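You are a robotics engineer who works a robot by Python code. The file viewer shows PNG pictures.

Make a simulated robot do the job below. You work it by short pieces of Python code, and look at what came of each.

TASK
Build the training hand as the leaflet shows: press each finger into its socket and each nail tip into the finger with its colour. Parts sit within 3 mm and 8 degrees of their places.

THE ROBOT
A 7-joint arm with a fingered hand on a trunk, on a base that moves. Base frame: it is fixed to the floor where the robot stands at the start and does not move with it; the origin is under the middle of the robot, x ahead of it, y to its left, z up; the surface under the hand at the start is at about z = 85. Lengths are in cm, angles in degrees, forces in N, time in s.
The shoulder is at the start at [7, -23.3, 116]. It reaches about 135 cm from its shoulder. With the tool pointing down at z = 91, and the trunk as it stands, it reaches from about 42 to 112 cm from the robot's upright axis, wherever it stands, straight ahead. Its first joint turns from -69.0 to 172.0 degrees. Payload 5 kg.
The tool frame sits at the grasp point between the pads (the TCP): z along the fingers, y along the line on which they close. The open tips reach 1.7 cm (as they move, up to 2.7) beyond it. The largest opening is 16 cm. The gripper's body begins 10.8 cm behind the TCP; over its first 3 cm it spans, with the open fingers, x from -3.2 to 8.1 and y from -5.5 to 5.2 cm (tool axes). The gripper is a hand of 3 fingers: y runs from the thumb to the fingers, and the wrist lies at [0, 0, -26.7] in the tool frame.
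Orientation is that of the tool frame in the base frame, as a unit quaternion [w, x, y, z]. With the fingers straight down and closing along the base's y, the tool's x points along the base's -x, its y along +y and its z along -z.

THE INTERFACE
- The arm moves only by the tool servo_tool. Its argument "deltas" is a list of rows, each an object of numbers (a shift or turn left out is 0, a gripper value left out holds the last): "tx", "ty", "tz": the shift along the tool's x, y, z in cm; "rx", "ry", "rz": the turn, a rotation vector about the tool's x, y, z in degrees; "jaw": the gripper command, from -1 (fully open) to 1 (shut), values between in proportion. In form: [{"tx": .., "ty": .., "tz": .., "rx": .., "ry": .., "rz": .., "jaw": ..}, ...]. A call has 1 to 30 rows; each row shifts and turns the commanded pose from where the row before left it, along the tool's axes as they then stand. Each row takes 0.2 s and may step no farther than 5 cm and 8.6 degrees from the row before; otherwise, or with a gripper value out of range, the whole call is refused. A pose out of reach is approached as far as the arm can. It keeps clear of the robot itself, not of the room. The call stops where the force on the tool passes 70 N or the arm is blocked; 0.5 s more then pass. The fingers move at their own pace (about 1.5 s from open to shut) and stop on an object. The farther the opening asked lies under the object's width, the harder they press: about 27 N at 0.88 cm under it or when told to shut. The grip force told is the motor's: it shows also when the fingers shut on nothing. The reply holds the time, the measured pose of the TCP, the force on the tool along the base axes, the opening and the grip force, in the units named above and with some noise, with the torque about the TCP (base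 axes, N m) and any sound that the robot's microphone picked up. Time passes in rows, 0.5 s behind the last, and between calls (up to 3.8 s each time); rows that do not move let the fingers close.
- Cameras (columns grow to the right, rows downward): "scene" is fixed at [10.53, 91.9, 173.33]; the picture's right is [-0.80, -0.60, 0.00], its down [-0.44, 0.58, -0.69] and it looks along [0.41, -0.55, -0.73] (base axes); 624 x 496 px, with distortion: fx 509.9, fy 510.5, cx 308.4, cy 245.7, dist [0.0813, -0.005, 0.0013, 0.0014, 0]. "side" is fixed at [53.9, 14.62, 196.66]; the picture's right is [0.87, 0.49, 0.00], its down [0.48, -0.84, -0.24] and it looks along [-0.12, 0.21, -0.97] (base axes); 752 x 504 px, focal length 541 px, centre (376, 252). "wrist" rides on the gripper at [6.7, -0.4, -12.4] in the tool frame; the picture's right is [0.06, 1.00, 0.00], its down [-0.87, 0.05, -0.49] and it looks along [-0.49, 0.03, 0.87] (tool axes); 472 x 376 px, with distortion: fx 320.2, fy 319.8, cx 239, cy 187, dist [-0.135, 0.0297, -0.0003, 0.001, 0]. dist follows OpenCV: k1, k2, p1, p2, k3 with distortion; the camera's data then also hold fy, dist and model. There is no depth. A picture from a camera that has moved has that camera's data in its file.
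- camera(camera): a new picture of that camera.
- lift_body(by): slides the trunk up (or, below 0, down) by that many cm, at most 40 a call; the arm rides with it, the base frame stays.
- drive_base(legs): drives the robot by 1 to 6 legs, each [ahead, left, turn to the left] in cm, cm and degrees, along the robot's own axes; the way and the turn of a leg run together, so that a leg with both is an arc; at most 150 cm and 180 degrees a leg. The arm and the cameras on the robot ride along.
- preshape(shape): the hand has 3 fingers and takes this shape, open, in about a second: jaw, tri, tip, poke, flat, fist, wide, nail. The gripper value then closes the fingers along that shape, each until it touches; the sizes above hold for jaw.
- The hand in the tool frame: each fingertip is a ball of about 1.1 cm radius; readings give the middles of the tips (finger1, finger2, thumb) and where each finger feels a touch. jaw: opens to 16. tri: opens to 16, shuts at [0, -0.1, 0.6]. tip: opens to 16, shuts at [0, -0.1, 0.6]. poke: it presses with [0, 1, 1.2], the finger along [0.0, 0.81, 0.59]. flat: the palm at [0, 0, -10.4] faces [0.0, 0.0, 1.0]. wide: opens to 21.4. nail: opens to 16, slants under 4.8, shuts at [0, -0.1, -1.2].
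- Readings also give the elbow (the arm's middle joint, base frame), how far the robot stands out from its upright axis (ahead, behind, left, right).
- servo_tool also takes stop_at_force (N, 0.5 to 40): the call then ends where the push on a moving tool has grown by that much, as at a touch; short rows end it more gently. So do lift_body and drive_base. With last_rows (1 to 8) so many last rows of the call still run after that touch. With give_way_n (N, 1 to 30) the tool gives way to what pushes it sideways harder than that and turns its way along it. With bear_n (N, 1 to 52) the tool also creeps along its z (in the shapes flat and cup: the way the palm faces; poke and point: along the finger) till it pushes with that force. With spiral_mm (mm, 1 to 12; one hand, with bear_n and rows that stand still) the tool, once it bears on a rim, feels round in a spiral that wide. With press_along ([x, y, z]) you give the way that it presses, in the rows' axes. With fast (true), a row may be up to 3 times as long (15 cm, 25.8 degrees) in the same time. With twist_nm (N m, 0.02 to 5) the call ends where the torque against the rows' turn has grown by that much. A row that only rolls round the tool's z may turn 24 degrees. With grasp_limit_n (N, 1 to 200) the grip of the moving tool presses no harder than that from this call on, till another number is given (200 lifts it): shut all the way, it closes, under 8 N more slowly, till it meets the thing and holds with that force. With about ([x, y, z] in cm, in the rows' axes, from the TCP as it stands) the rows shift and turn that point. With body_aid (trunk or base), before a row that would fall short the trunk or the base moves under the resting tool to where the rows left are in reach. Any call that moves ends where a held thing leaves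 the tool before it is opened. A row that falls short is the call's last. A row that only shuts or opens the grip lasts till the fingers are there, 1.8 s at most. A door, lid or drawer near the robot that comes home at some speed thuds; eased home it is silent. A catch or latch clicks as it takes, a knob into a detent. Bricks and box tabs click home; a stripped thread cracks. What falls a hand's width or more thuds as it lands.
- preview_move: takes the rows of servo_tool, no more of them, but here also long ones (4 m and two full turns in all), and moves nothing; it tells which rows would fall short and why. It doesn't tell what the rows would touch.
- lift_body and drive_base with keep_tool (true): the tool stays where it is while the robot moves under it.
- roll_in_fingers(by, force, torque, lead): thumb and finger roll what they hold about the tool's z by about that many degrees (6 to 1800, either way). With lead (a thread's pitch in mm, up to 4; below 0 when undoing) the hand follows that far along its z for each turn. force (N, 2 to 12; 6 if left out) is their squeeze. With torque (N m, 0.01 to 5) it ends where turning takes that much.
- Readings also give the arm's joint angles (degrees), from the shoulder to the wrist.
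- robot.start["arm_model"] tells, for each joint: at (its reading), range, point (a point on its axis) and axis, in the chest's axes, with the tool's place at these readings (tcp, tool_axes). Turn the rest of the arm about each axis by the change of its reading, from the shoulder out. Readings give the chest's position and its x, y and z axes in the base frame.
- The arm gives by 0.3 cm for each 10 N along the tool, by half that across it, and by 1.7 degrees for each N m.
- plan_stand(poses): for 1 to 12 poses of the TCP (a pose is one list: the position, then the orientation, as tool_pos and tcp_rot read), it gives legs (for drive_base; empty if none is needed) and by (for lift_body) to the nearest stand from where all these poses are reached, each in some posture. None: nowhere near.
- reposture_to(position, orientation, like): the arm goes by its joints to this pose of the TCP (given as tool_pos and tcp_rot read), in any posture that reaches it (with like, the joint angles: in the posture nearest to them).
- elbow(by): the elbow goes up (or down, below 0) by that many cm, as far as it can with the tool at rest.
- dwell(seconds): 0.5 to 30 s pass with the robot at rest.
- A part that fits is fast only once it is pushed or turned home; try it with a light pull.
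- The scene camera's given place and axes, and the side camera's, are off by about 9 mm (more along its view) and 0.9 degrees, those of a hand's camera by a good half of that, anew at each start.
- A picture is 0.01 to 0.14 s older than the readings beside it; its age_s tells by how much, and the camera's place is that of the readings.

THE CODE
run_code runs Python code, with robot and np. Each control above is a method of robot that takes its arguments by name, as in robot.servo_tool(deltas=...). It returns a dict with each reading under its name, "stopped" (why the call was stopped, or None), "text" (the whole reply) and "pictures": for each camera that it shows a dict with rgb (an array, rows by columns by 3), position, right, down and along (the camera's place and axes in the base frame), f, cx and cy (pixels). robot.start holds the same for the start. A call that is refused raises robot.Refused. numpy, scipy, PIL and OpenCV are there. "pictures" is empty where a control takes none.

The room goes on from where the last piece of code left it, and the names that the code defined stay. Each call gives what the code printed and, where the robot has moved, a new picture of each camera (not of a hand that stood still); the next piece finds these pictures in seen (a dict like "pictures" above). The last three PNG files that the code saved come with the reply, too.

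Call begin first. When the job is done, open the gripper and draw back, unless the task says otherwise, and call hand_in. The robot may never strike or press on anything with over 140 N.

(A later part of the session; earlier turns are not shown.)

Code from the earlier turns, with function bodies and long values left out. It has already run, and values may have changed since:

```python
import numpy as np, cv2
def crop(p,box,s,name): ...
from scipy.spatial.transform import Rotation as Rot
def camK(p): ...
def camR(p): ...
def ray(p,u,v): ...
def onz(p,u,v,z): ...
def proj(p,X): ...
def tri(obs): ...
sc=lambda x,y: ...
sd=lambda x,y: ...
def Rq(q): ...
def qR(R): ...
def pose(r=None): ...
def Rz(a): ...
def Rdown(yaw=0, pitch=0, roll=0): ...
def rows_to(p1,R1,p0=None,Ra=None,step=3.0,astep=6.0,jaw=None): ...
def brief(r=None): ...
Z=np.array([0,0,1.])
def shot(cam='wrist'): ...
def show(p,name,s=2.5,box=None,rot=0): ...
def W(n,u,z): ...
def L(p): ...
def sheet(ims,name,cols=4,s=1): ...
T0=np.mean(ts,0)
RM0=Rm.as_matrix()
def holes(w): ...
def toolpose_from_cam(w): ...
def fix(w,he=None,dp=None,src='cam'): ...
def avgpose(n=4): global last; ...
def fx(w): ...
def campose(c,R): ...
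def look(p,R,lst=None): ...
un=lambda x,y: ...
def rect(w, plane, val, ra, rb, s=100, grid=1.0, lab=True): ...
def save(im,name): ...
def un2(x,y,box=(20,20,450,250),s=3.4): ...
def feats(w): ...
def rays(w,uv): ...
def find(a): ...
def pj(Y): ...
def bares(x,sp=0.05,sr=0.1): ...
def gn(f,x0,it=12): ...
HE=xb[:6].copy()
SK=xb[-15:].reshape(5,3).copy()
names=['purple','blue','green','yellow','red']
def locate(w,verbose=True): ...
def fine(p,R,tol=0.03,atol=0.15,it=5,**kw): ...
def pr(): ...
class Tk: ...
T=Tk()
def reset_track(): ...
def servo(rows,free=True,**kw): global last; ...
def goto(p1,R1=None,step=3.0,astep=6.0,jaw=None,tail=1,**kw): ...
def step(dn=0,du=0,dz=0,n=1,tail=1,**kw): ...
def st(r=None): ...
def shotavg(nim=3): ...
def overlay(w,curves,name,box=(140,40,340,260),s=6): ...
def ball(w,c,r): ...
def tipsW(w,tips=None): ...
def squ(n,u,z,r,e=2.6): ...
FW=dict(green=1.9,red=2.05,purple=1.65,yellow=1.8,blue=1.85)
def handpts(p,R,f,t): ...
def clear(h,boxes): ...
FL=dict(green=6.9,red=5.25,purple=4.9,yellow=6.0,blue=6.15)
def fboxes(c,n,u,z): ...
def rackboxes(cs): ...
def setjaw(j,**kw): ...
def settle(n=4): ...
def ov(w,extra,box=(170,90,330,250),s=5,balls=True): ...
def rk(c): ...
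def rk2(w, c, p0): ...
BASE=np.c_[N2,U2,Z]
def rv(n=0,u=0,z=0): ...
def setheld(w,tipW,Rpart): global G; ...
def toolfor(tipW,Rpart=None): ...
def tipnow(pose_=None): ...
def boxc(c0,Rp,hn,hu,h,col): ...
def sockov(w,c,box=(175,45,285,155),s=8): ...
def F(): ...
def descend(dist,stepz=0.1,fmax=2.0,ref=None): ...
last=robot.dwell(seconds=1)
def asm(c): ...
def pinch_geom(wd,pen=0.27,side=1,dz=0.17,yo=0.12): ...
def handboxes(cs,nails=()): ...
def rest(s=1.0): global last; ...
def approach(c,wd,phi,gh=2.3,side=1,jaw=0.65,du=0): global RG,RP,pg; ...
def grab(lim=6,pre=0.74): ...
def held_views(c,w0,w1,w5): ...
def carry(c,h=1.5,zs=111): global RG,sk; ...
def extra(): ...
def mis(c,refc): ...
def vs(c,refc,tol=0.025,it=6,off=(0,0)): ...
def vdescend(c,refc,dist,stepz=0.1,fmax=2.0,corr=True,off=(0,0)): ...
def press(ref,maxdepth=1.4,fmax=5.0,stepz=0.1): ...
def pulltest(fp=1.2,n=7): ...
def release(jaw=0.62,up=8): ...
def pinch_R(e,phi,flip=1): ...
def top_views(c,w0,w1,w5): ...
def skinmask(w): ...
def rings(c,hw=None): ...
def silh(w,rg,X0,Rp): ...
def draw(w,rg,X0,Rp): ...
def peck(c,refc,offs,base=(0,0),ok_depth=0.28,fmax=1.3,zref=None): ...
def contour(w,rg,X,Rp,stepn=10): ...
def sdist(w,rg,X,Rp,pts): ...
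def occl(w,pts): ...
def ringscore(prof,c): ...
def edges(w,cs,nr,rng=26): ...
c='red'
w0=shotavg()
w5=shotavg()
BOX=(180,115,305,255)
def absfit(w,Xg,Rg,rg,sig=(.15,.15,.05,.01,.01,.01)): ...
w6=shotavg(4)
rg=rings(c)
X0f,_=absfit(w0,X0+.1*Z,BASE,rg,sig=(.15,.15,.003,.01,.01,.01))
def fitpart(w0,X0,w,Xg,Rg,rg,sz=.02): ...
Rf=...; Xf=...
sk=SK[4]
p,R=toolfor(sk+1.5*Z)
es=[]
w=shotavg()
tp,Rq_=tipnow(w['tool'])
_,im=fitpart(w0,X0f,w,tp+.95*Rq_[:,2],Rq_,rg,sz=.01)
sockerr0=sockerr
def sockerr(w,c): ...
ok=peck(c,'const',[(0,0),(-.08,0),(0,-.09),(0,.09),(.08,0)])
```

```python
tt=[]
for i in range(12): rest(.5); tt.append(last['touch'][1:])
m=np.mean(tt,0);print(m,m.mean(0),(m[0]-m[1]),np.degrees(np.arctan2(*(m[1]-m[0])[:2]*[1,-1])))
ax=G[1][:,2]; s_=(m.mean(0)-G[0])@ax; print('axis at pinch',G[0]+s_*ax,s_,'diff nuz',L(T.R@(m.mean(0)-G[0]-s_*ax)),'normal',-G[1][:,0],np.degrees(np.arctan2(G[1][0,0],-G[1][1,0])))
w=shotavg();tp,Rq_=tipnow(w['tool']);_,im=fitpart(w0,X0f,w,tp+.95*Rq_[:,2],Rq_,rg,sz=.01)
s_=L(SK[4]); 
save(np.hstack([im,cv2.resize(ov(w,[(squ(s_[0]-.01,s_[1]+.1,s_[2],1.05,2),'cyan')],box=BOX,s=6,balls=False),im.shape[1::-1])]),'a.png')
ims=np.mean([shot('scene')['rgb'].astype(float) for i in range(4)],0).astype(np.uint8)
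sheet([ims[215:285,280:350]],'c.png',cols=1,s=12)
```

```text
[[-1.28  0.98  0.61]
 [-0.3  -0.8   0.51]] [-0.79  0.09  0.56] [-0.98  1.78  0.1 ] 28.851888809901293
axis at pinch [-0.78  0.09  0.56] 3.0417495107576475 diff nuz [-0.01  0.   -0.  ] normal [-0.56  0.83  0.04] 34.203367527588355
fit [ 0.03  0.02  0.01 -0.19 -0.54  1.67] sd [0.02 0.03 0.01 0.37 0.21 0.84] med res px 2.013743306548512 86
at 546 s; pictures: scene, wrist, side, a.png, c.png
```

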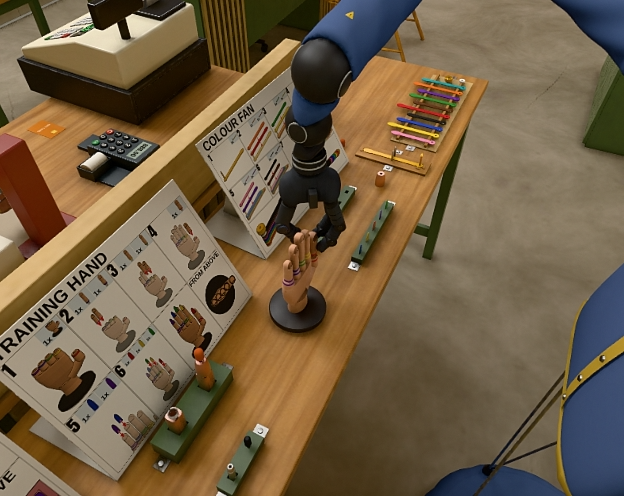

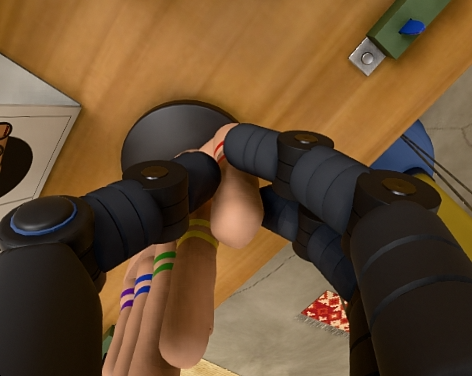

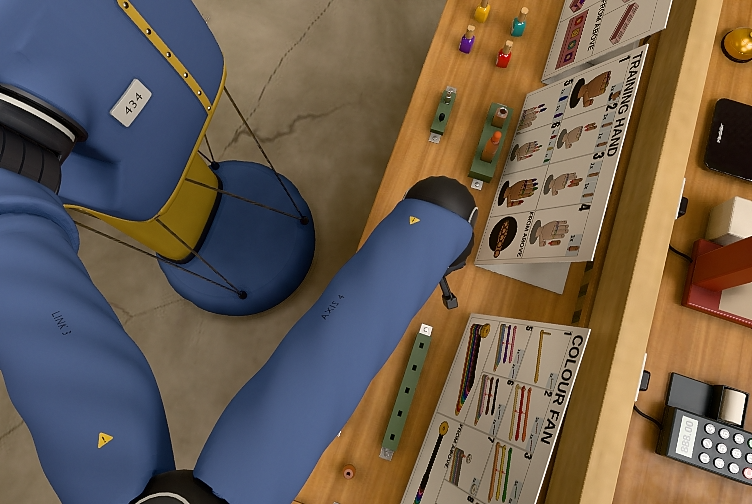

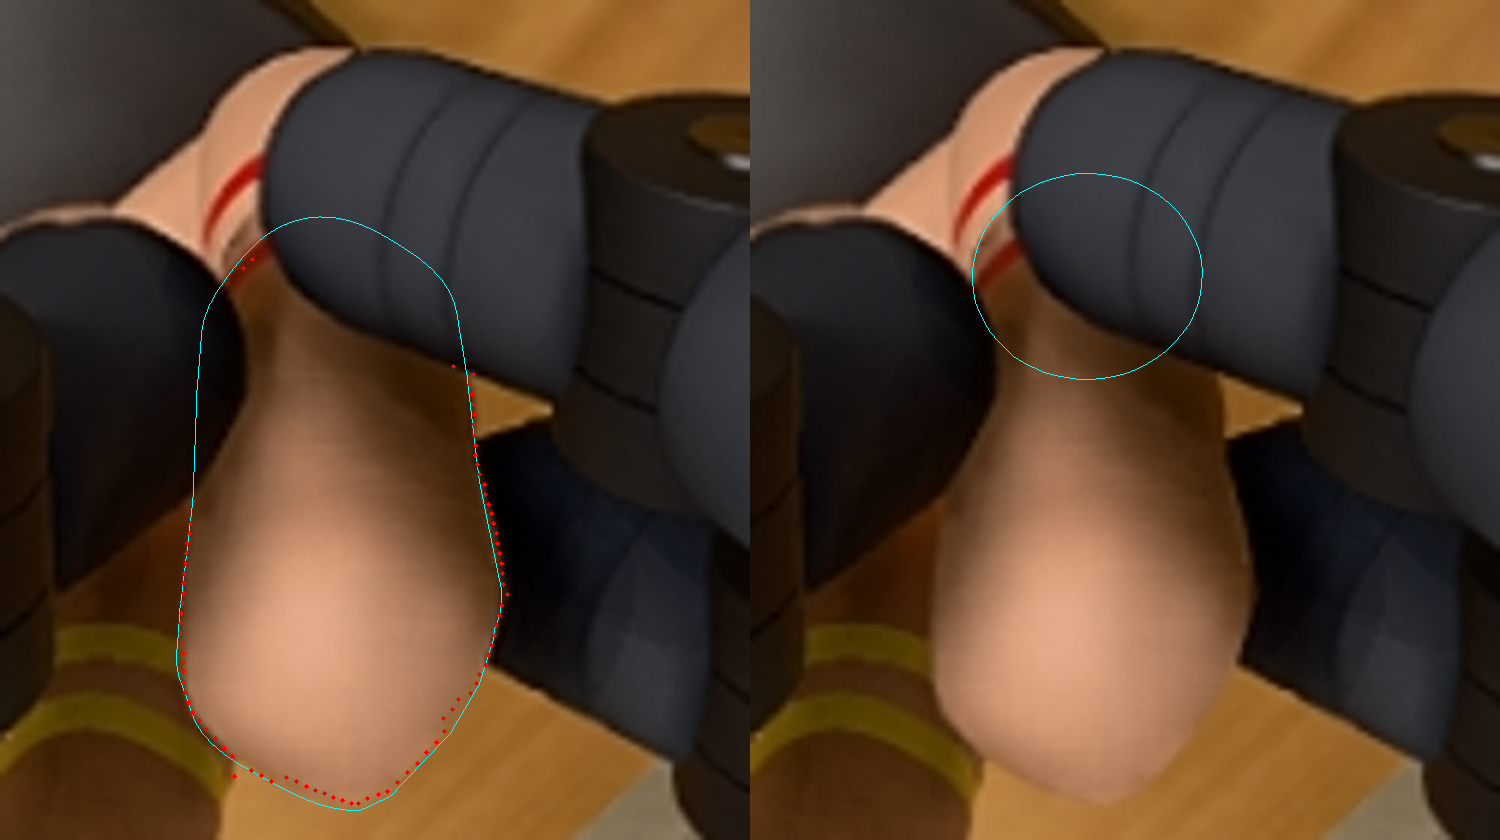

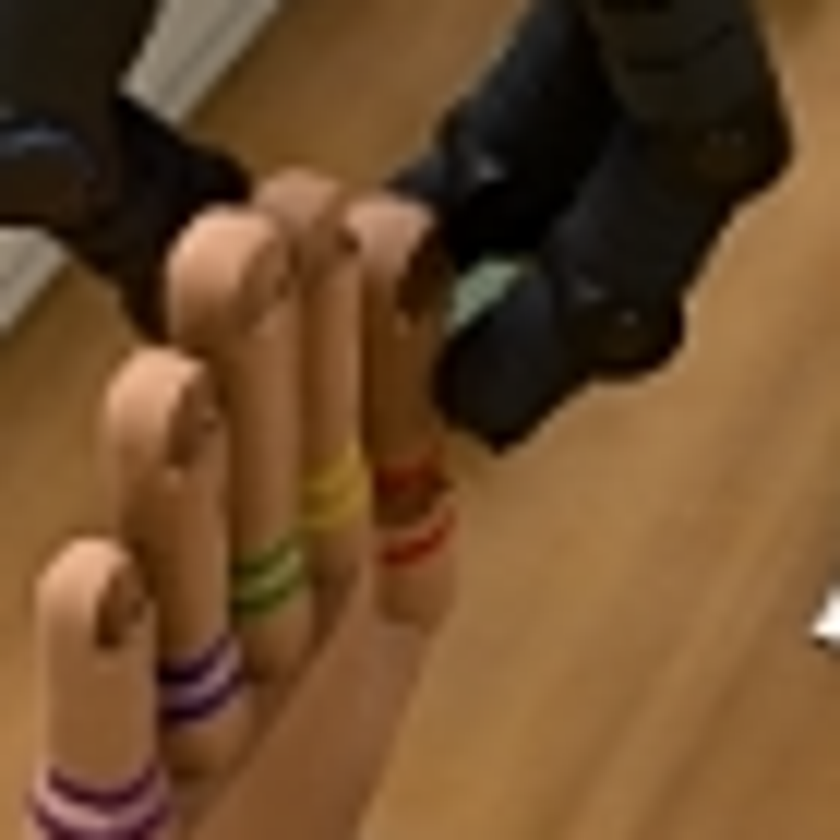

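```python
setheld(w,tp+W(.01,.02,0),rv(0,-.3,2)@Rq_)
def feel(center,path,zref,f0=0.7,ok_depth=0.25,yawd=0,verbose=True):
    depth=zref-tipnow()[0][2]; k=0; n_=0
    while k<len(path) and n_<120:
        n_+=1
        a,b=path[k]
        p,R=toolfor(center+W(a,b,0)+(zref-depth-center[2])*Z,rv(0,0,yawd*np.sin(k*1.3))@BASE)
        goto(p,R,tail=3,free=False); fz=F()[2]
        if verbose: print(k,np.round(path[k],2),'d %.2f'%depth,F(),end=' | ')
        if fz<f0:
            if depth>=ok_depth: print('IN'); return True
            depth+=0.06
        else:
            k+=1
            if fz>2.2: depth-=0.05
    return False
def spiral(R_,ds=0.045,pitch=0.06):
    out=[];a=0
    while True:
        r=pitch*a/(2*np.pi)
        if r>R_: return out
        out.append((r*np.cos(a),r*np.sin(a))); a+=min(ds/max(r,1e-3),1.2)
ctr=SK[4]+W(-.01,.10,0)
ok=feel(ctr,spiral(0.14),SK[4][2],yawd=2); print(ok)
w=shotavg();tp,Rq_=tipnow(w['tool']);_,im=fitpart(w0,X0f,w,tp+.95*Rq_[:,2],Rq_,rg,sz=.01);save(im,'a.png')
```

```text
0 [0. 0.] d -0.15 [ 0.27  0.03 -0.27] | 0 [0. 0.] d -0.09 [-0.06  0.46 -0.29] | 0 [0. 0.] d -0.03 [ 0.3  -0.01  0.33] | 0 [0. 0.] d 0.03 [ 0.66 -0.02  0.08] | 0 [0. 0.] d 0.09 [0.76 0.19 0.13] | 0 [0. 0.] d 0.15 [ 0.45 -0.28  0.46] | 0 [0. 0.] d 0.21 [ 0.53 -0.46  0.44] | 0 [0. 0.] d 0.27 [ 0.52 -0.06  0.19] | IN
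True
fit [ 0.06 -0.03  0.01 -0.75 -1.26 -1.68] sd [0.01 0.02 0.01 0.35 0.19 0.82] med res px 1.9798347863585088 87
at 553 s; pictures: scene, wrist, side, a.png
```

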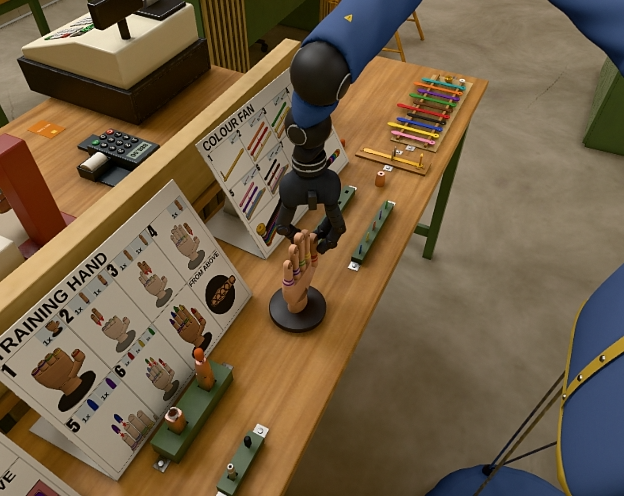

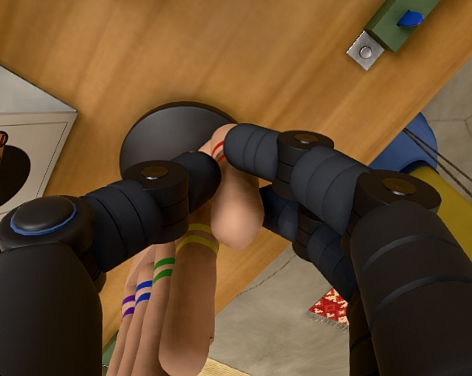

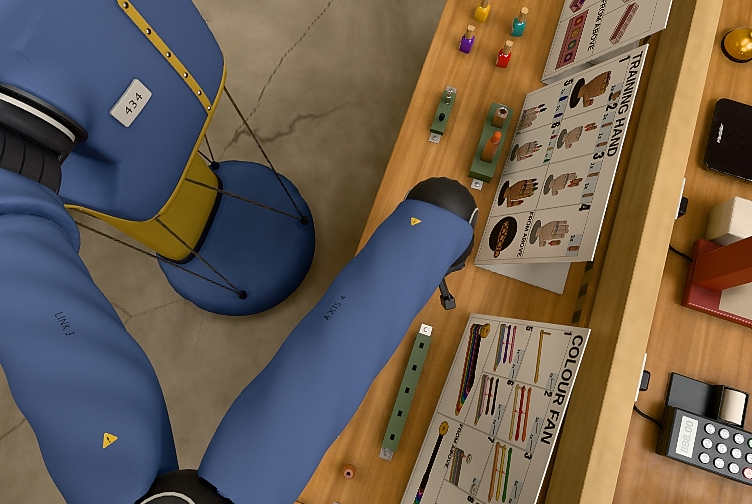

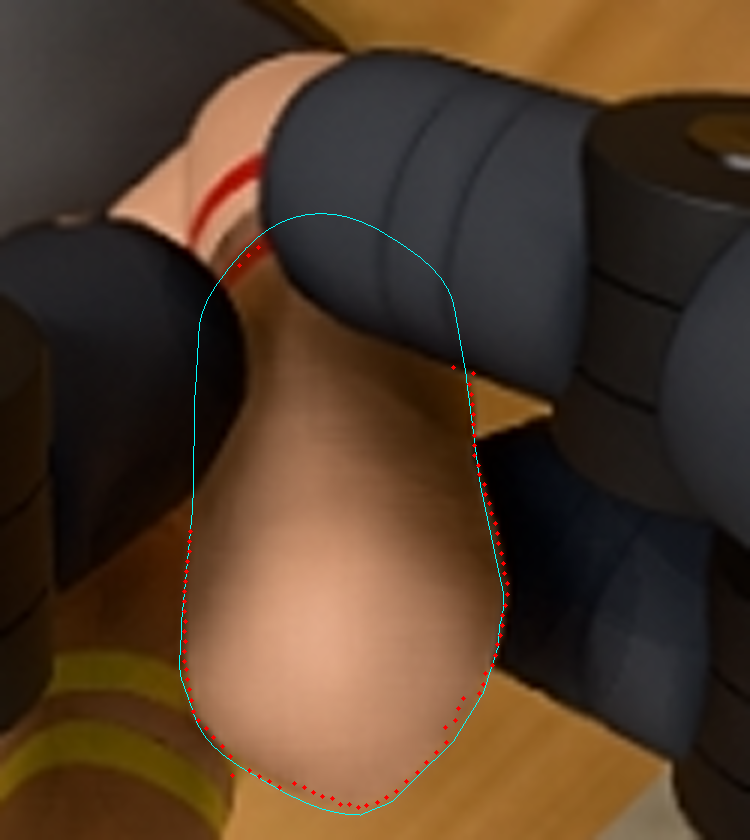

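```python
sn=press(sk[2],fmax=4.5); print('snap',sn)
if sn:
    print('holds',pulltest())
    setjaw(0.58,free=False); step(dz=1,du=-.1,n=2,stop_at_force=3); step(dz=3,du=-.3,n=5,stop_at_force=3); step(du=-3,dz=3,n=4,stop_at_force=3); goto(W(55,20,114),step=2); st()
```

```text
depth 0.37 F [ 0.42 -0.38  0.51] 0.93 5.9 []
depth 0.47 F [ 0.58 -0.04  0.54] 0.93 5.8 []
depth 0.57 F [ 0.76 -0.02  0.82] 0.92 6.5 []
depth 0.67 F [ 0.6  -0.24  0.34] 0.92 6.5 []
depth 0.77 F [1.03 0.17 0.35] 0.92 6.0 []
depth 0.87 F [ 0.56 -0.25  0.84] 0.92 6.2 []
depth 0.97 F [ 0.4  -0.6   0.82] 0.92 6.1 []
depth 1.07 F [ 3.08 -2.57  2.53] 0.93 5.8 ['heard: snap']
depth 1.17 F [ 2.53 -2.44  3.13] 0.93 6.5 []
depth 1.27 F [ 1.4  -0.49  5.18] 0.98 6.4 []
snap True
 up [57.43 25.37 94.41] [ 1.2  -0.92  5.34] []
 up [57.44 25.36 94.49] [0.68 1.01 3.88] []
 up [57.44 25.37 94.57] [0.65 1.76 1.8 ] []
 up [57.44 25.39 94.65] [ 0.04 -0.5  -0.47] []
 up [57.44 25.39 94.73] [-0.08  0.48 -1.19] []
 up [57.44 25.39 94.81] [-0.76  1.34 -3.41] []
holds True
cmd [ 54.97  20.02 114.05] nuz [ 54.89  20.08 114.23] rot [-0.08  0.46 -2.1 ] F [0.08 0.39 1.4 ] T [-0.01  0.   -0.01] open 3.42 ff 0.1 [[1.56, 2.7, 0.6], [-1.52, 2.65, 0.65], [0.01, -2.85, 0.55]] []
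at 576 s; pictures: scene, wrist, side
```

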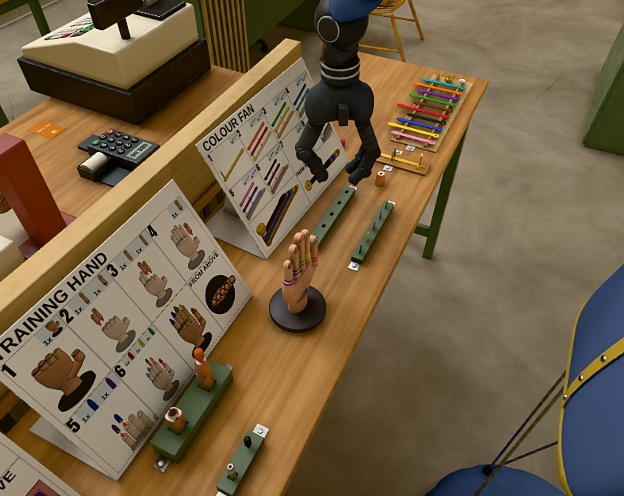

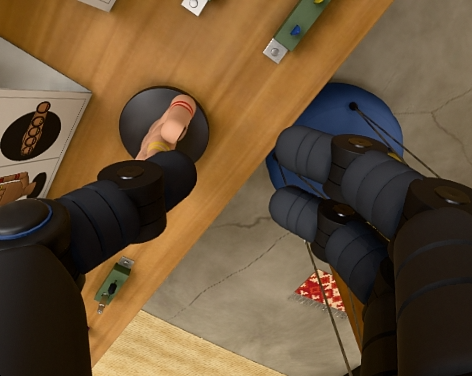

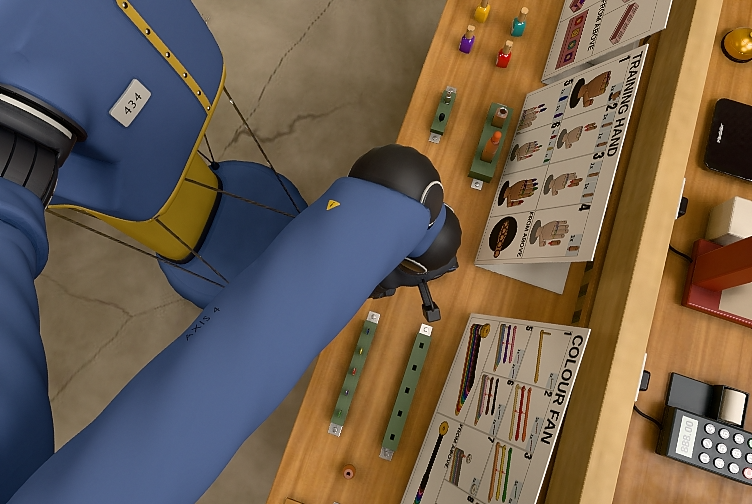

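```python
setjaw(-1,grasp_limit_n=200)
def look(p,R,lst):
    goto(p,R); rest(.7); w=locate(shotavg(4)); lst.append(w); return w
HV=[]
goto(W(56,31,116),Rdown(11,0))
look(W(59,31,111),Rdown(11,-15),HV)     # nearly from above
look(W(56.5,31,110),Rdown(11,0),HV)
look(W(53,31,106),Rdown(11,35),HV)      # from the front
goto(W(54,31,113),Rdown(11,10))
goto(W(56,31,113),Rdown(101,0))
look(W(56.2,33,110),Rdown(101,-15),HV)
look(W(56.2,30,110),Rdown(101,5),HV)
show(HV[0],'a.png',5,box=(120,60,360,200),rot=180)
show(HV[2],'b.png',4,box=(100,20,380,280),rot=180)
show(HV[3],'c.png',4,box=(150,20,330,300))
```

```text
loc n=280 med 0.31 px dp [-0.03  0.1  -0.03] [ 0.16 -0.11  0.02] true [ 58.93  31.11 110.98]
loc n=298 med 0.29 px dp [ 0.02  0.06 -0.08] [-0.    0.13 -0.  ] true [ 56.55  31.06 109.87]
loc n=177 med 0.38 px dp [ 0.06 -0.01 -0.04] [-0.19  0.17 -0.15] true [ 53.07  30.99 105.93]
loc n=222 med 0.32 px dp [ 0.01 -0.07 -0.06] [ 0.01 -0.06  0.05] true [ 56.21  32.94 109.93]
loc n=249 med 0.46 px dp [ 0.05 -0.03  0.01] [-0.12 -0.08 -0.01] true [ 56.24  29.97 110.  ]
at 598 s; pictures: scene, wrist, side, a.png, b.png, c.png
```

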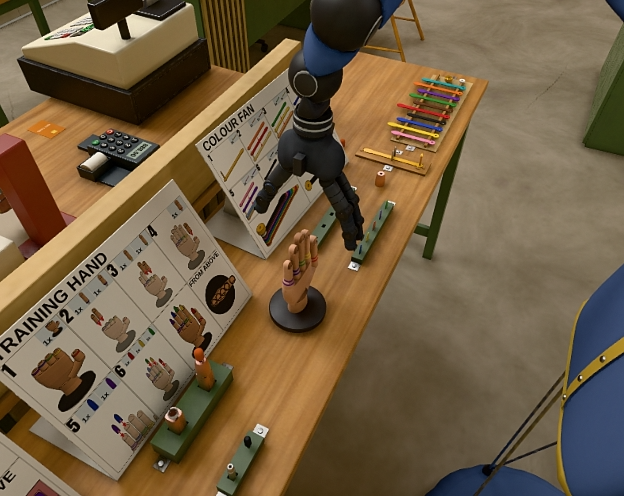

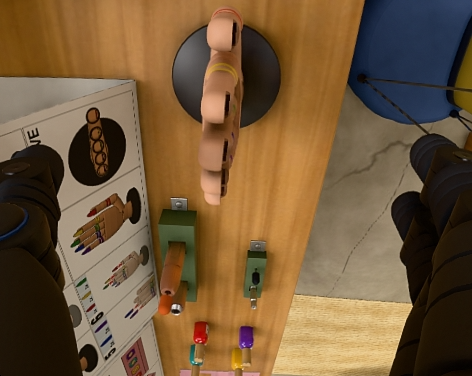

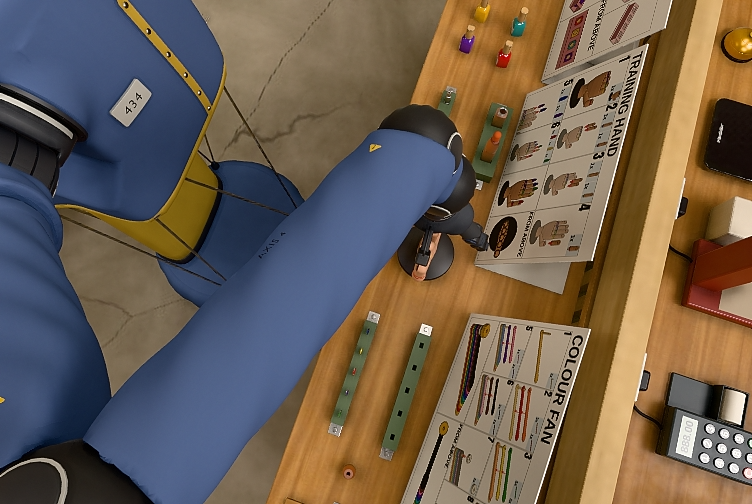

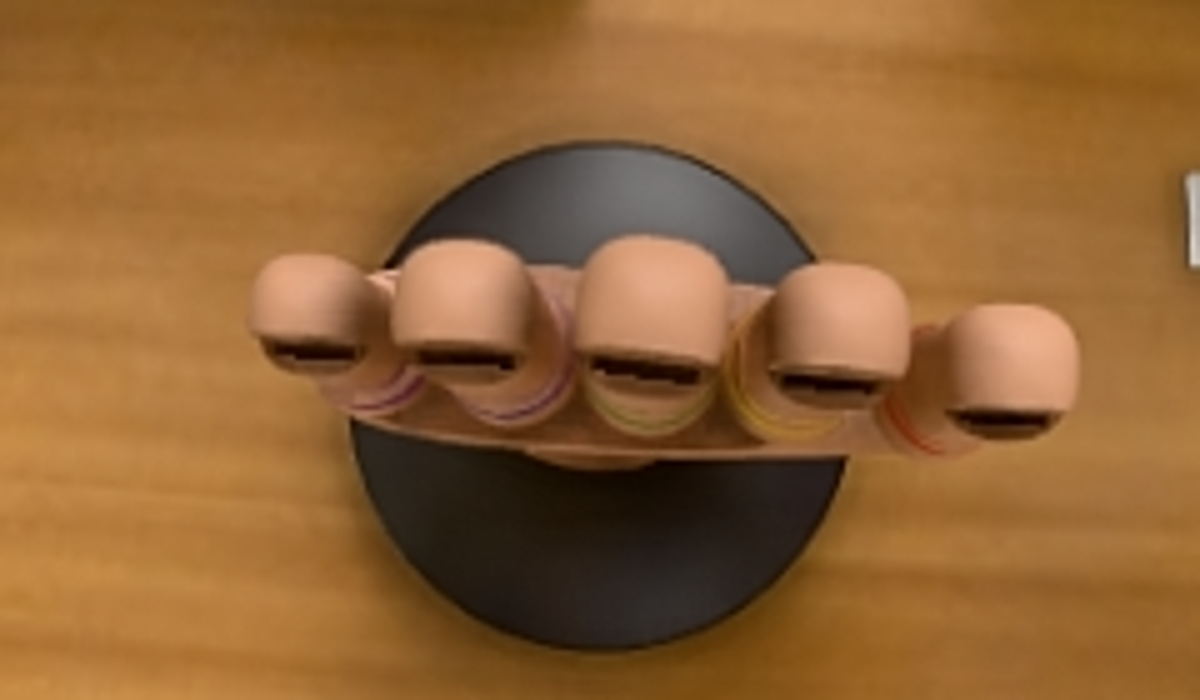

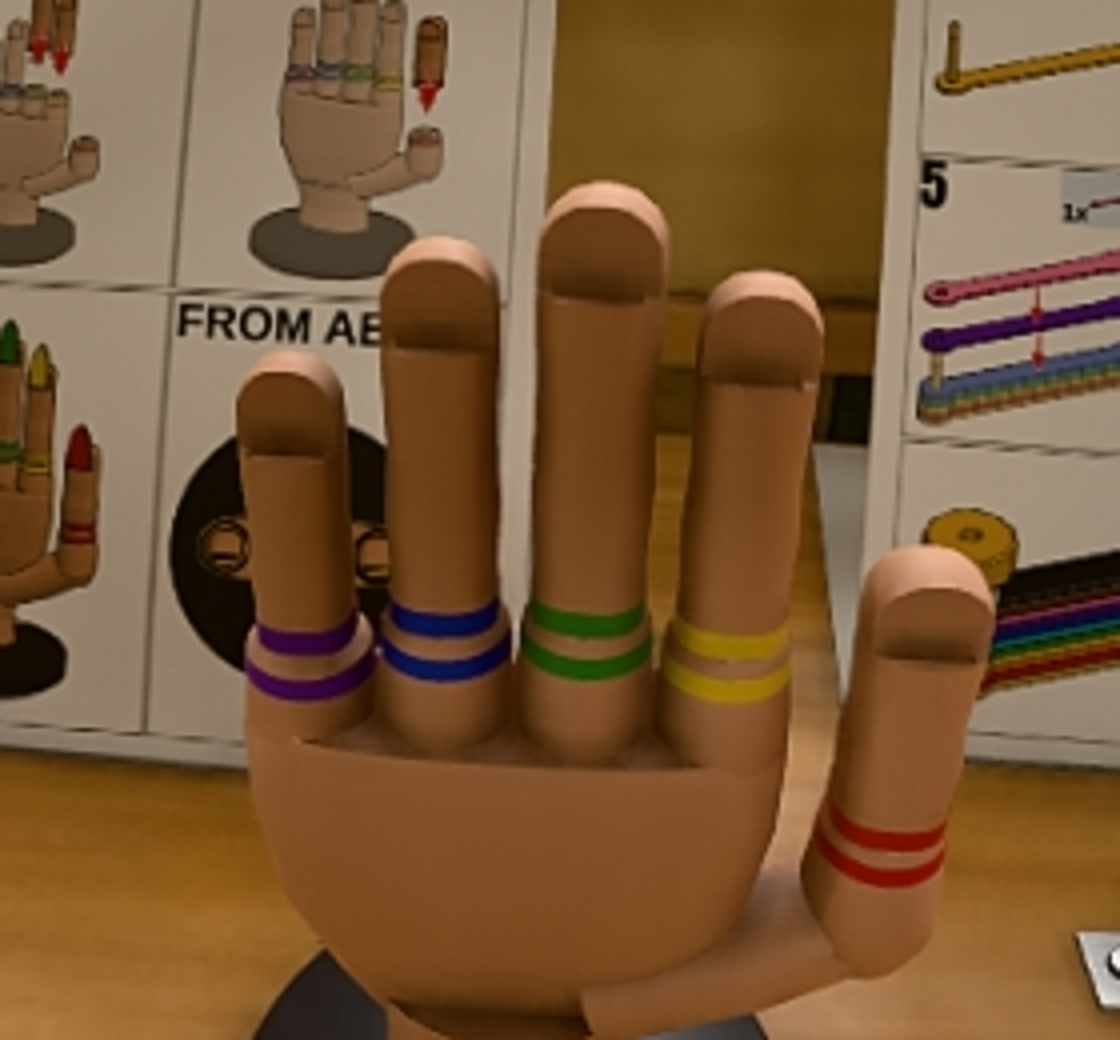

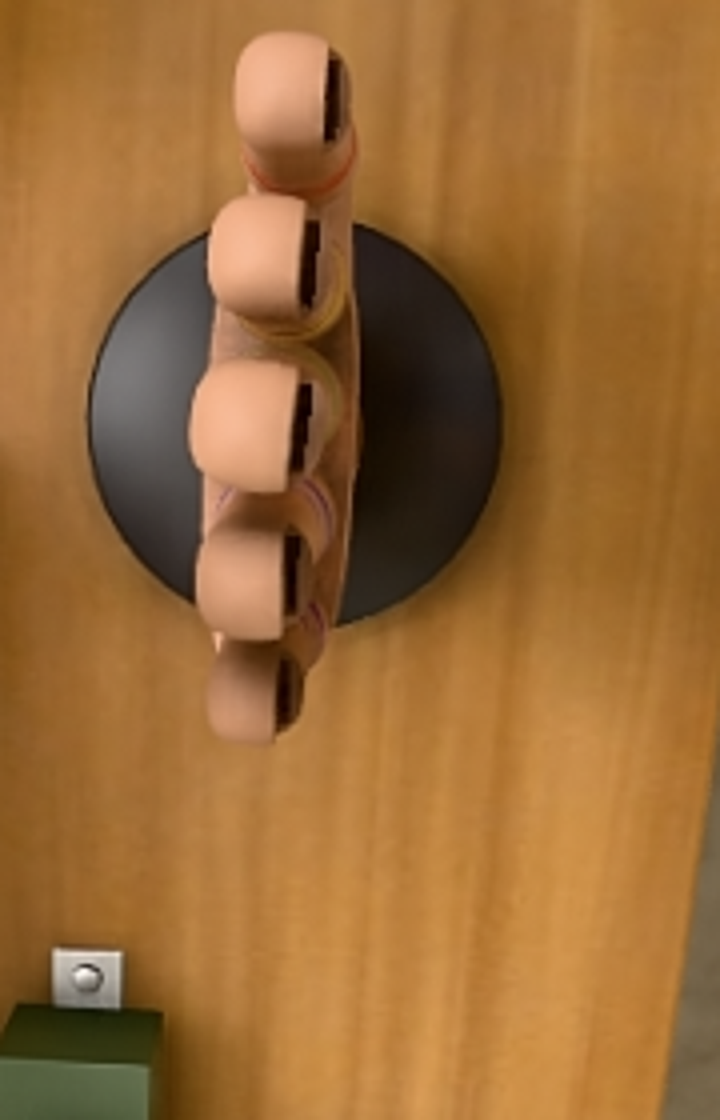

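```python
SL={c:np.array([L(SK[i])[0]-FW[c]/2+0.32,L(SK[i])[1]+.1,L(SK[i])[2]+FL[c]-1.35]) for i,c in enumerate(names)}
print(SL)
save(np.vstack([np.hstack([rect(w,'z',SL[c][2],(SL[c][1]-1,SL[c][1]+1.001),(SL[c][0]-.5,SL[c][0]+.701),s=160,grid=.25) for c in names]) for w in (HV[0],HV[1],HV[2],HV[3],HV[4])]),'a.png')
save(rect(HV[2],'n',57.0,(23.5,37.5),(94.5,107.5),s=90,grid=.5),'b.png')
```

```text
{'purple': array([ 56.95,  35.47, 102.55]), 'blue': array([ 56.82,  33.17, 104.41]), 'green': array([ 56.77,  30.87, 105.36]), 'yellow': array([ 56.8 ,  28.58, 104.15]), 'red': array([56.64, 25.43, 99.5 ])}
at 598 s; pictures: a.png, b.png
```

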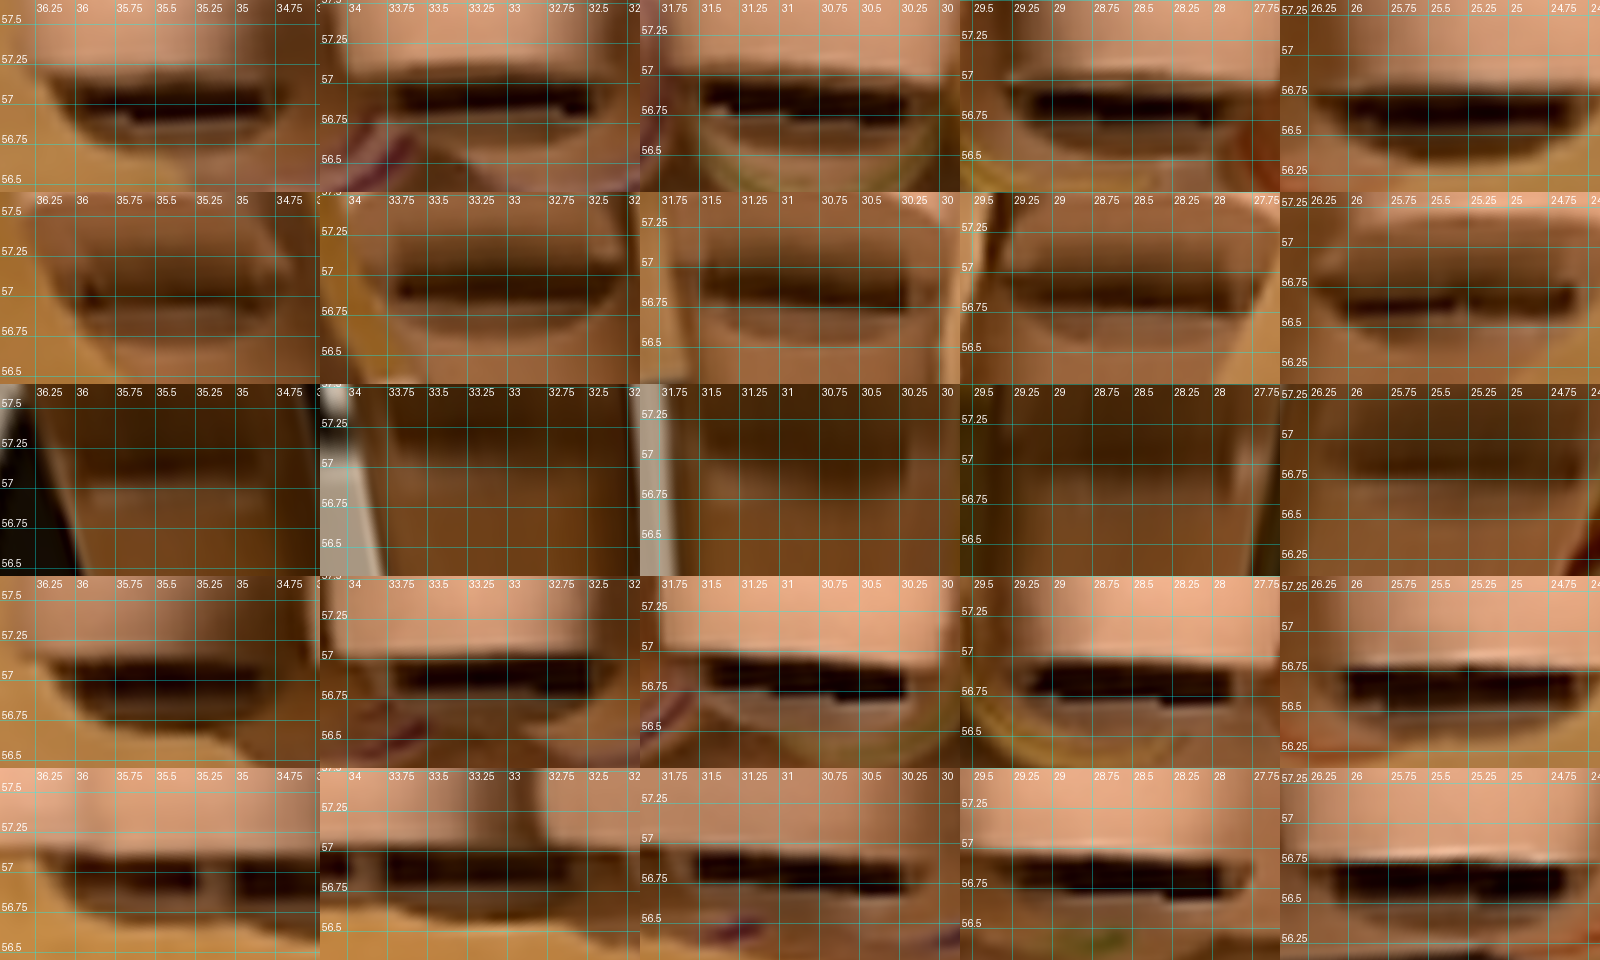

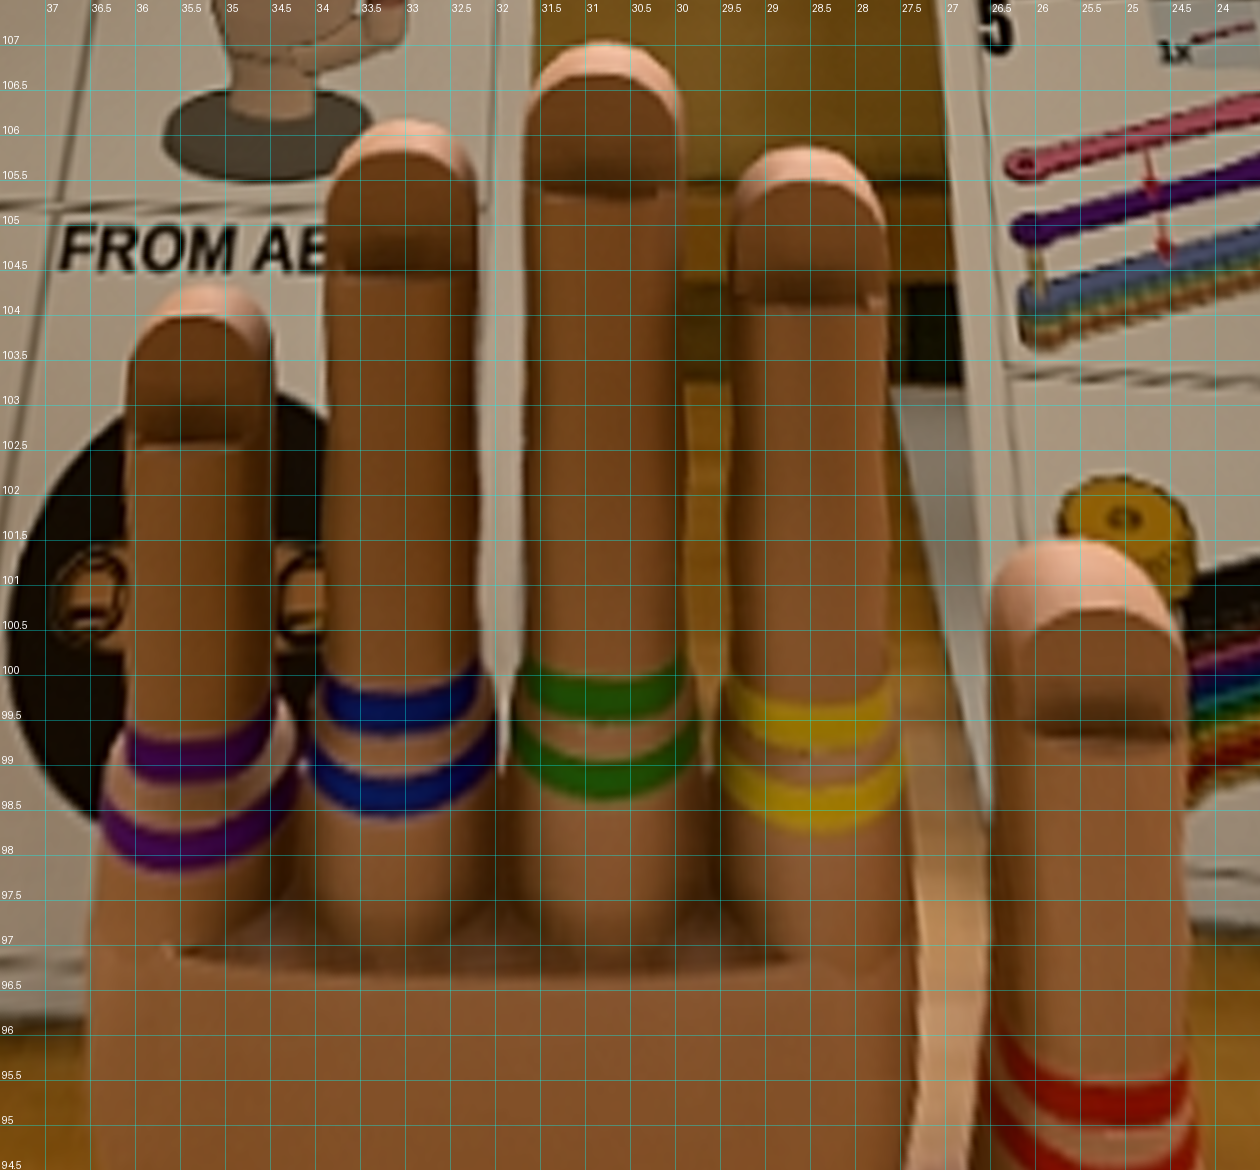

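```python
SL={'purple':np.array([56.99,35.40,102.63]),'blue':np.array([56.89,33.12,104.52]),'green':np.array([56.80,30.87,105.43]),'yellow':np.array([56.83,28.52,104.22]),'red':np.array([56.63,25.37,99.55])}
SYAW=dict(purple=0,blue=1,green=-3.8,yellow=-2,red=0)
NU=dict(blue=12.25,yellow=8.14,red=4.0,purple=-0.15,green=-4.3);NN={c:51.1+(NU[c]-4)*.0096 for c in NU}
NW=dict(blue=1.15,yellow=1.15,red=1.35,purple=1.03,green=1.2)
def hb2(nails,skip=None):
    b={'palm':((56,24,85),(58.8,36.7,95.6)),'palm2':((56.2,27.3,85),(58.6,36.6,99.0))}
    for c in names:
        n,u,z=SL[c]; h=FW[c]/2
        b[c+'_lo']=((n-.33,u-h,95),(n-.33+2*h,u+h,z))
        if c!=skip: b[c+'_up']=((n+.11,u-h,95),(n-.33+2*h,u+h,z+1.35))
        if c in nails: b[c+'_nail']=((n-.1,u-NW[c]/2,z),(n+.1,u+NW[c]/2,z+2.6))
    return b
def nb2(cs):
    b={'rack':((49.8,-6.4,85),(52.5,14.3,86.95)),'frack':((60.6,-7.6,85),(63.7,15.4,87)),'orange':((54,-14,85),(57.5,-10.5,90)),'table':((40,-50,80),(80,80,85))}
    for c in cs: b[c]=((NN[c]-.1,NU[c]-.65,86),(NN[c]+.1,NU[c]+.65,89.55))
    return b
def vis(h,cam,pt,boxes=None):
    d=pt-cam;Ln=np.linalg.norm(d);d/=Ln;best=9
    for k in ('f1','f2','th'):
        P_,r=h[k]; s_=np.clip((P_-cam)@d,0,Ln); best=min(best,(np.linalg.norm(cam+s_[:,None]*d-P_,axis=1)-r).min())
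    if boxes:
        q=cam+np.linspace(0,Ln-.25,200)[:,None]*d
        for bn,(lo,hi) in boxes.items():
            if ((q>lo)&(q<hi)).all(1).any(): return -9
    return round(best,2)
order=['blue','purple','red','yellow','green']
for k,c in enumerate(order):
    print(c)
    for flip in (1,-1):
        for side in (1,-1):
            f,t,e,cc=pinch_geom(0.18,pen=.15,side=side,yo=0)
            for phi in (-45,-30,-15,0,15,30,45):
                R=pinch_R(e,phi,flip); p=W(NN[c],NU[c],89.1)-R@cc; p2=W(*SL[c])+2.45*Z-R@cc
                c1=min(clear(handpts(p,R,f+[0,y,0],t-[0,y,0]),nb2(order[k+1:]))[0] for y in (0,.5))
                c2=min(clear(handpts(p2,R,f+[0,y,0],t-[0,y,0]),hb2(order[:k],c))[0] for y in (0,.5))
                if min(c1[0],c2[0])<0.1: continue
                h=handpts(p2,R,f,t); cam=L(p2+R@(T0+HE[:3]))
                print('  flip',flip,'side',side,'phi',phi,c1,c2,'cam',cam-SL[c],'vis',[vis(h,cam,SL[c]+[0,a,0]) for a in(-.55,.55)],[vis(h,cam,SL[c]+[-.05,a,0.05],hb2(order[:k]))>-9 for a in(-.55,.55)])
```

```text
blue
  flip 1 side -1 phi -45 (0.77, 'th', 'rack') (0.18, 'th', 'green_up') cam [ 6.39  5.08 14.74] vis [np.float64(-0.82), np.float64(-0.26)] [False, False]
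  flip 1 side -1 phi -30 (0.54, 'f1', 'yellow') (0.12, 'f1', 'green_up') cam [ 6.36  1.72 15.65] vis [np.float64(-0.9), np.float64(-0.6)] [False, False]
  flip -1 side 1 phi -45 (0.77, 'th', 'rack') (0.15, 'f1', 'green_up') cam [ 2.93 12.26  8.63] vis [np.float64(0.85), np.float64(1.44)] [False, np.True_]
  flip -1 side -1 phi -15 (0.41, 'f1', 'rack') (0.3, 'f2', 'green_up') cam [-6.26  8.14 13.05] vis [np.float64(-0.21), np.float64(-0.57)] [np.True_, np.True_]
  flip -1 side -1 phi 0 (0.99, 'f1', 'rack') (0.3, 'f2', 'green_up') cam [-6.29  5.12 14.78] vis [np.float64(-0.74), np.float64(-0.14)] [np.True_, np.True_]
  flip -1 side -1 phi 15 (0.92, 'th', 'rack') (0.3, 'f2', 'green_up') cam [-6.33  1.76 15.67] vis [np.float64(-0.89), np.float64(-0.38)] [np.True_, np.True_]
  flip -1 side -1 phi 30 (0.83, 'th', 'rack') (0.3, 'f2', 'green_up') cam [-6.36 -1.72 15.65] vis [np.float64(-0.6), np.float64(-0.9)] [np.True_, np.True_]
  flip -1 side -1 phi 45 (0.77, 'th', 'rack') (0.3, 'f2', 'green_up') cam [-6.39 -5.08 14.74] vis [np.float64(-0.26), np.float64(-0.82)] [np.True_, np.True_]
purple
  flip -1 side -1 phi 30 (0.57, 'f1', 'red') (0.35, 'f2', 'blue_up') cam [-6.36 -1.72 15.65] vis [np.float64(-0.6), np.float64(-0.9)] [np.True_, np.True_]
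  flip -1 side -1 phi 45 (0.78, 'th', 'rack') (0.27, 'f2', 'blue_up') cam [-6.39 -5.08 14.74] vis [np.float64(-0.26), np.float64(-0.82)] [np.True_, np.True_]
red
  flip 1 side -1 phi 0 (0.98, 'f1', 'rack') (0.14, 'th', 'yellow_lo') cam [ 6.29 -5.12 14.78] vis [np.float64(-0.14), np.float64(-0.74)] [False, False]
  flip 1 side -1 phi 15 (0.37, 'f1', 'rack') (0.36, 'th', 'yellow_lo') cam [ 6.26 -8.14 13.05] vis [np.float64(-0.57), np.float64(-0.21)] [False, False]
  flip -1 side 1 phi -45 (0.77, 'th', 'rack') (1.01, 'th', 'yellow_lo') cam [ 2.93 12.26  8.63] vis [np.float64(0.85), np.float64(1.44)] [False, False]
  flip -1 side 1 phi -30 (0.84, 'th', 'rack') (1.03, 'th', 'yellow_lo') cam [ 2.91 10.24 11.6 ] vis [np.float64(0.41), np.float64(1.12)] [False, False]
  flip -1 side 1 phi -15 (0.92, 'th', 'rack') (1.08, 'th', 'yellow_lo') cam [ 2.89  7.52 13.94] vis [np.float64(-0.05), np.float64(0.72)] [False, False]
  flip -1 side 1 phi 0 (0.98, 'f2', 'rack') (1.18, 'th', 'yellow_lo') cam [ 2.86  4.29 15.5 ] vis [np.float64(-0.39), np.float64(0.27)] [False, False]
  flip -1 side 1 phi 15 (0.37, 'f2', 'rack') (1.14, 'f2', 'red_lo') cam [ 2.82  0.77 16.18] vis [np.float64(-0.33), np.float64(-0.17)] [False, False]
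yellow
  flip 1 side 1 phi 45 (0.77, 'th', 'rack') (0.29, 'f2', 'green_up') cam [ -2.93 -12.26   8.63] vis [np.float64(1.44), np.float64(0.85)] [np.True_, np.True_]
  flip -1 side 1 phi -45 (0.77, 'th', 'rack') (0.4, 'f1', 'green_up') cam [ 2.93 12.26  8.63] vis [np.float64(0.85), np.float64(1.44)] [False, False]
  flip -1 side 1 phi -30 (0.84, 'th', 'rack') (0.41, 'f1', 'green_up') cam [ 2.91 10.24 11.6 ] vis [np.float64(0.41), np.float64(1.12)] [False, False]
  flip -1 side 1 phi -15 (0.92, 'th', 'rack') (0.41, 'f1', 'green_up') cam [ 2.89  7.52 13.94] vis [np.float64(-0.05), np.float64(0.72)] [False, False]
  flip -1 side 1 phi 0 (0.98, 'f2', 'rack') (0.41, 'f1', 'green_up') cam [ 2.86  4.29 15.5 ] vis [np.float64(-0.39), np.float64(0.27)] [False, False]
  flip -1 side 1 phi 15 (0.37, 'f2', 'rack') (0.41, 'f1', 'green_up') cam [ 2.82  0.77 16.18] vis [np.float64(-0.33), np.float64(-0.17)] [False, False]
  flip -1 side -1 phi 30 (0.84, 'th', 'rack') (0.12, 'f2', 'green_up') cam [-6.36 -1.72 15.65] vis [np.float64(-0.6), np.float64(-0.9)] [np.True_, np.True_]
  flip -1 side -1 phi 45 (0.77, 'th', 'rack') (0.2, 'f2', 'green_up') cam [-6.39 -5.08 14.74] vis [np.float64(-0.26), np.float64(-0.82)] [np.True_, np.True_]
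green
  flip 1 side 1 phi 15 (0.91, 'th', 'rack') (0.39, 'f2', 'blue_nail') cam [-2.89 -7.52 13.94] vis [np.float64(0.72), np.float64(-0.05)] [np.True_, np.True_]
  flip 1 side -1 phi -45 (0.76, 'th', 'rack') (0.68, 'th', 'blue_up') cam [ 6.39  5.08 14.74] vis [np.float64(-0.82), np.float64(-0.26)] [False, False]
  flip 1 side -1 phi -30 (0.83, 'th', 'rack') (0.87, 'th', 'blue_nail') cam [ 6.36  1.72 15.65] vis [np.float64(-0.9), np.float64(-0.6)] [False, False]
  flip 1 side -1 phi -15 (0.91, 'th', 'rack') (0.67, 'f1', 'yellow_nail') cam [ 6.33 -1.76 15.67] vis [np.float64(-0.38), np.float64(-0.89)] [False, False]
  flip -1 side 1 phi -45 (0.78, 'th', 'rack') (0.91, 'th', 'blue_nail') cam [ 2.93 12.26  8.63] vis [np.float64(0.85), np.float64(1.44)] [False, np.True_]
  flip -1 side 1 phi -30 (0.85, 'th', 'rack') (0.97, 'th', 'blue_nail') cam [ 2.91 10.24 11.6 ] vis [np.float64(0.41), np.float64(1.12)] [False, np.True_]
  flip -1 side 1 phi -15 (0.93, 'th', 'rack') (0.71, 'f2', 'yellow_nail') cam [ 2.89  7.52 13.94] vis [np.float64(-0.05), np.float64(0.72)] [False, False]
  flip -1 side 1 phi 0 (0.98, 'f2', 'rack') (0.14, 'f2', 'yellow_nail') cam [ 2.86  4.29 15.5 ] vis [np.float64(-0.39), np.float64(0.27)] [False, False]
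  flip -1 side -1 phi 15 (0.93, 'th', 'rack') (0.45, 'f1', 'blue_nail') cam [-6.33  1.76 15.67] vis [np.float64(-0.89), np.float64(-0.38)] [np.True_, np.True_]
  flip -1 side -1 phi 30 (0.85, 'th', 'rack') (0.99, 'f1', 'blue_nail') cam [-6.36 -1.72 15.65] vis [np.float64(-0.6), np.float64(-0.9)] [np.True_, np.True_]
  flip -1 side -1 phi 45 (0.78, 'th', 'rack') (1.02, 'f2', 'blue_nail') cam [-6.39 -5.08 14.74] vis [np.float64(-0.26), np.float64(-0.82)] [np.True_, np.True_]
at 598 s; pictures: none, as the robot has not moved
```

```python
wt=dict(w5); wt['position']=T0+HE[:3]; Rc=Rot.from_rotvec(HE[3:],degrees=True).as_matrix()@RM0; wt['right'],wt['down'],wt['along']=Rc.T
def onx(u,v,x):
    o,r=ray(wt,u,v); return o+r*(x-o[0])/r[0]
print(w5['tips'])
print('f1 J3',onx(304,139,2.55),'f1 J2',onx(398,186,2.7),'th J3',onx(152,172,1.15),'th J2',onx(43,213,1.5))
show(w5,'a.png',3)
c='purple'; f,t,e,cc=pinch_geom(0.18,pen=.15,side=1,yo=0)
for phi in (-35,-40,-45,-50):
    R=pinch_R(e,phi,-1); p=W(NN[c],NU[c],89.1)-R@cc; p2=W(*SL[c])+2.45*Z-R@cc
    b=nb2(['blue','red','yellow','green']);b.update(hb2([]))
    print(phi,min(clear(handpts(p,R,f+[0,y,0],t-[0,y,0]),b)[0] for y in (0,.5)),min(clear(handpts(p2,R,f+[0,y,0],t-[0,y,0]),hb2([],c))[0] for y in (0,.5)))
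R=pinch_R(e,-42,-1); p=W(NN[c],NU[c],89.1)-R@cc; p2=W(*SL[c])+2.45*Z-R@cc
pm=W(52,15,116);mid=Rdown(191)
rows=rows_to(pm,mid,T.p,T.R,step=30,astep=30)+rows_to(p+12*Z,R,pm,mid,step=30,astep=30);print(len(rows))
rows+=rows_to(p,R,p+12*Z,R,step=30)+rows_to(p+24*Z,R,p,R,step=13)+rows_to(p2+8*Z,R,p+24*Z,R,step=13)+rows_to(p2,R,p2+8*Z,R,step=25)
print(len(rows),robot.preview_move(deltas=rows)['text'])
```

```text
[[ 1.47  0.61  0.42]
 [-1.49  1.87  0.53]
 [ 0.02 -1.72  0.35]]
f1 J3 [ 2.55  2.46 -1.15] f1 J2 [ 2.7   4.38 -4.87] th J3 [ 1.15 -3.13 -1.63] th J2 [ 1.5  -5.45 -5.13]
-35 (0.74, 'f2', 'green') (-0.08, 'f2', 'blue_up')
-40 (0.8, 'th', 'rack') (0.03, 'f2', 'blue_up')
-45 (0.78, 'th', 'rack') (0.11, 'f1', 'blue_up')
-50 (0.75, 'th', 'rack') (0.14, 'f1', 'blue_up')
7
14 every row is in reach
fingertips at the last pose, as now bent (base frame): [[56.8, 42.9, 109.3], [55.0, 40.9, 110.6], [41.5, 48.3, 100.7]]
at 598 s; pictures: scene, wrist, side, a.png
```

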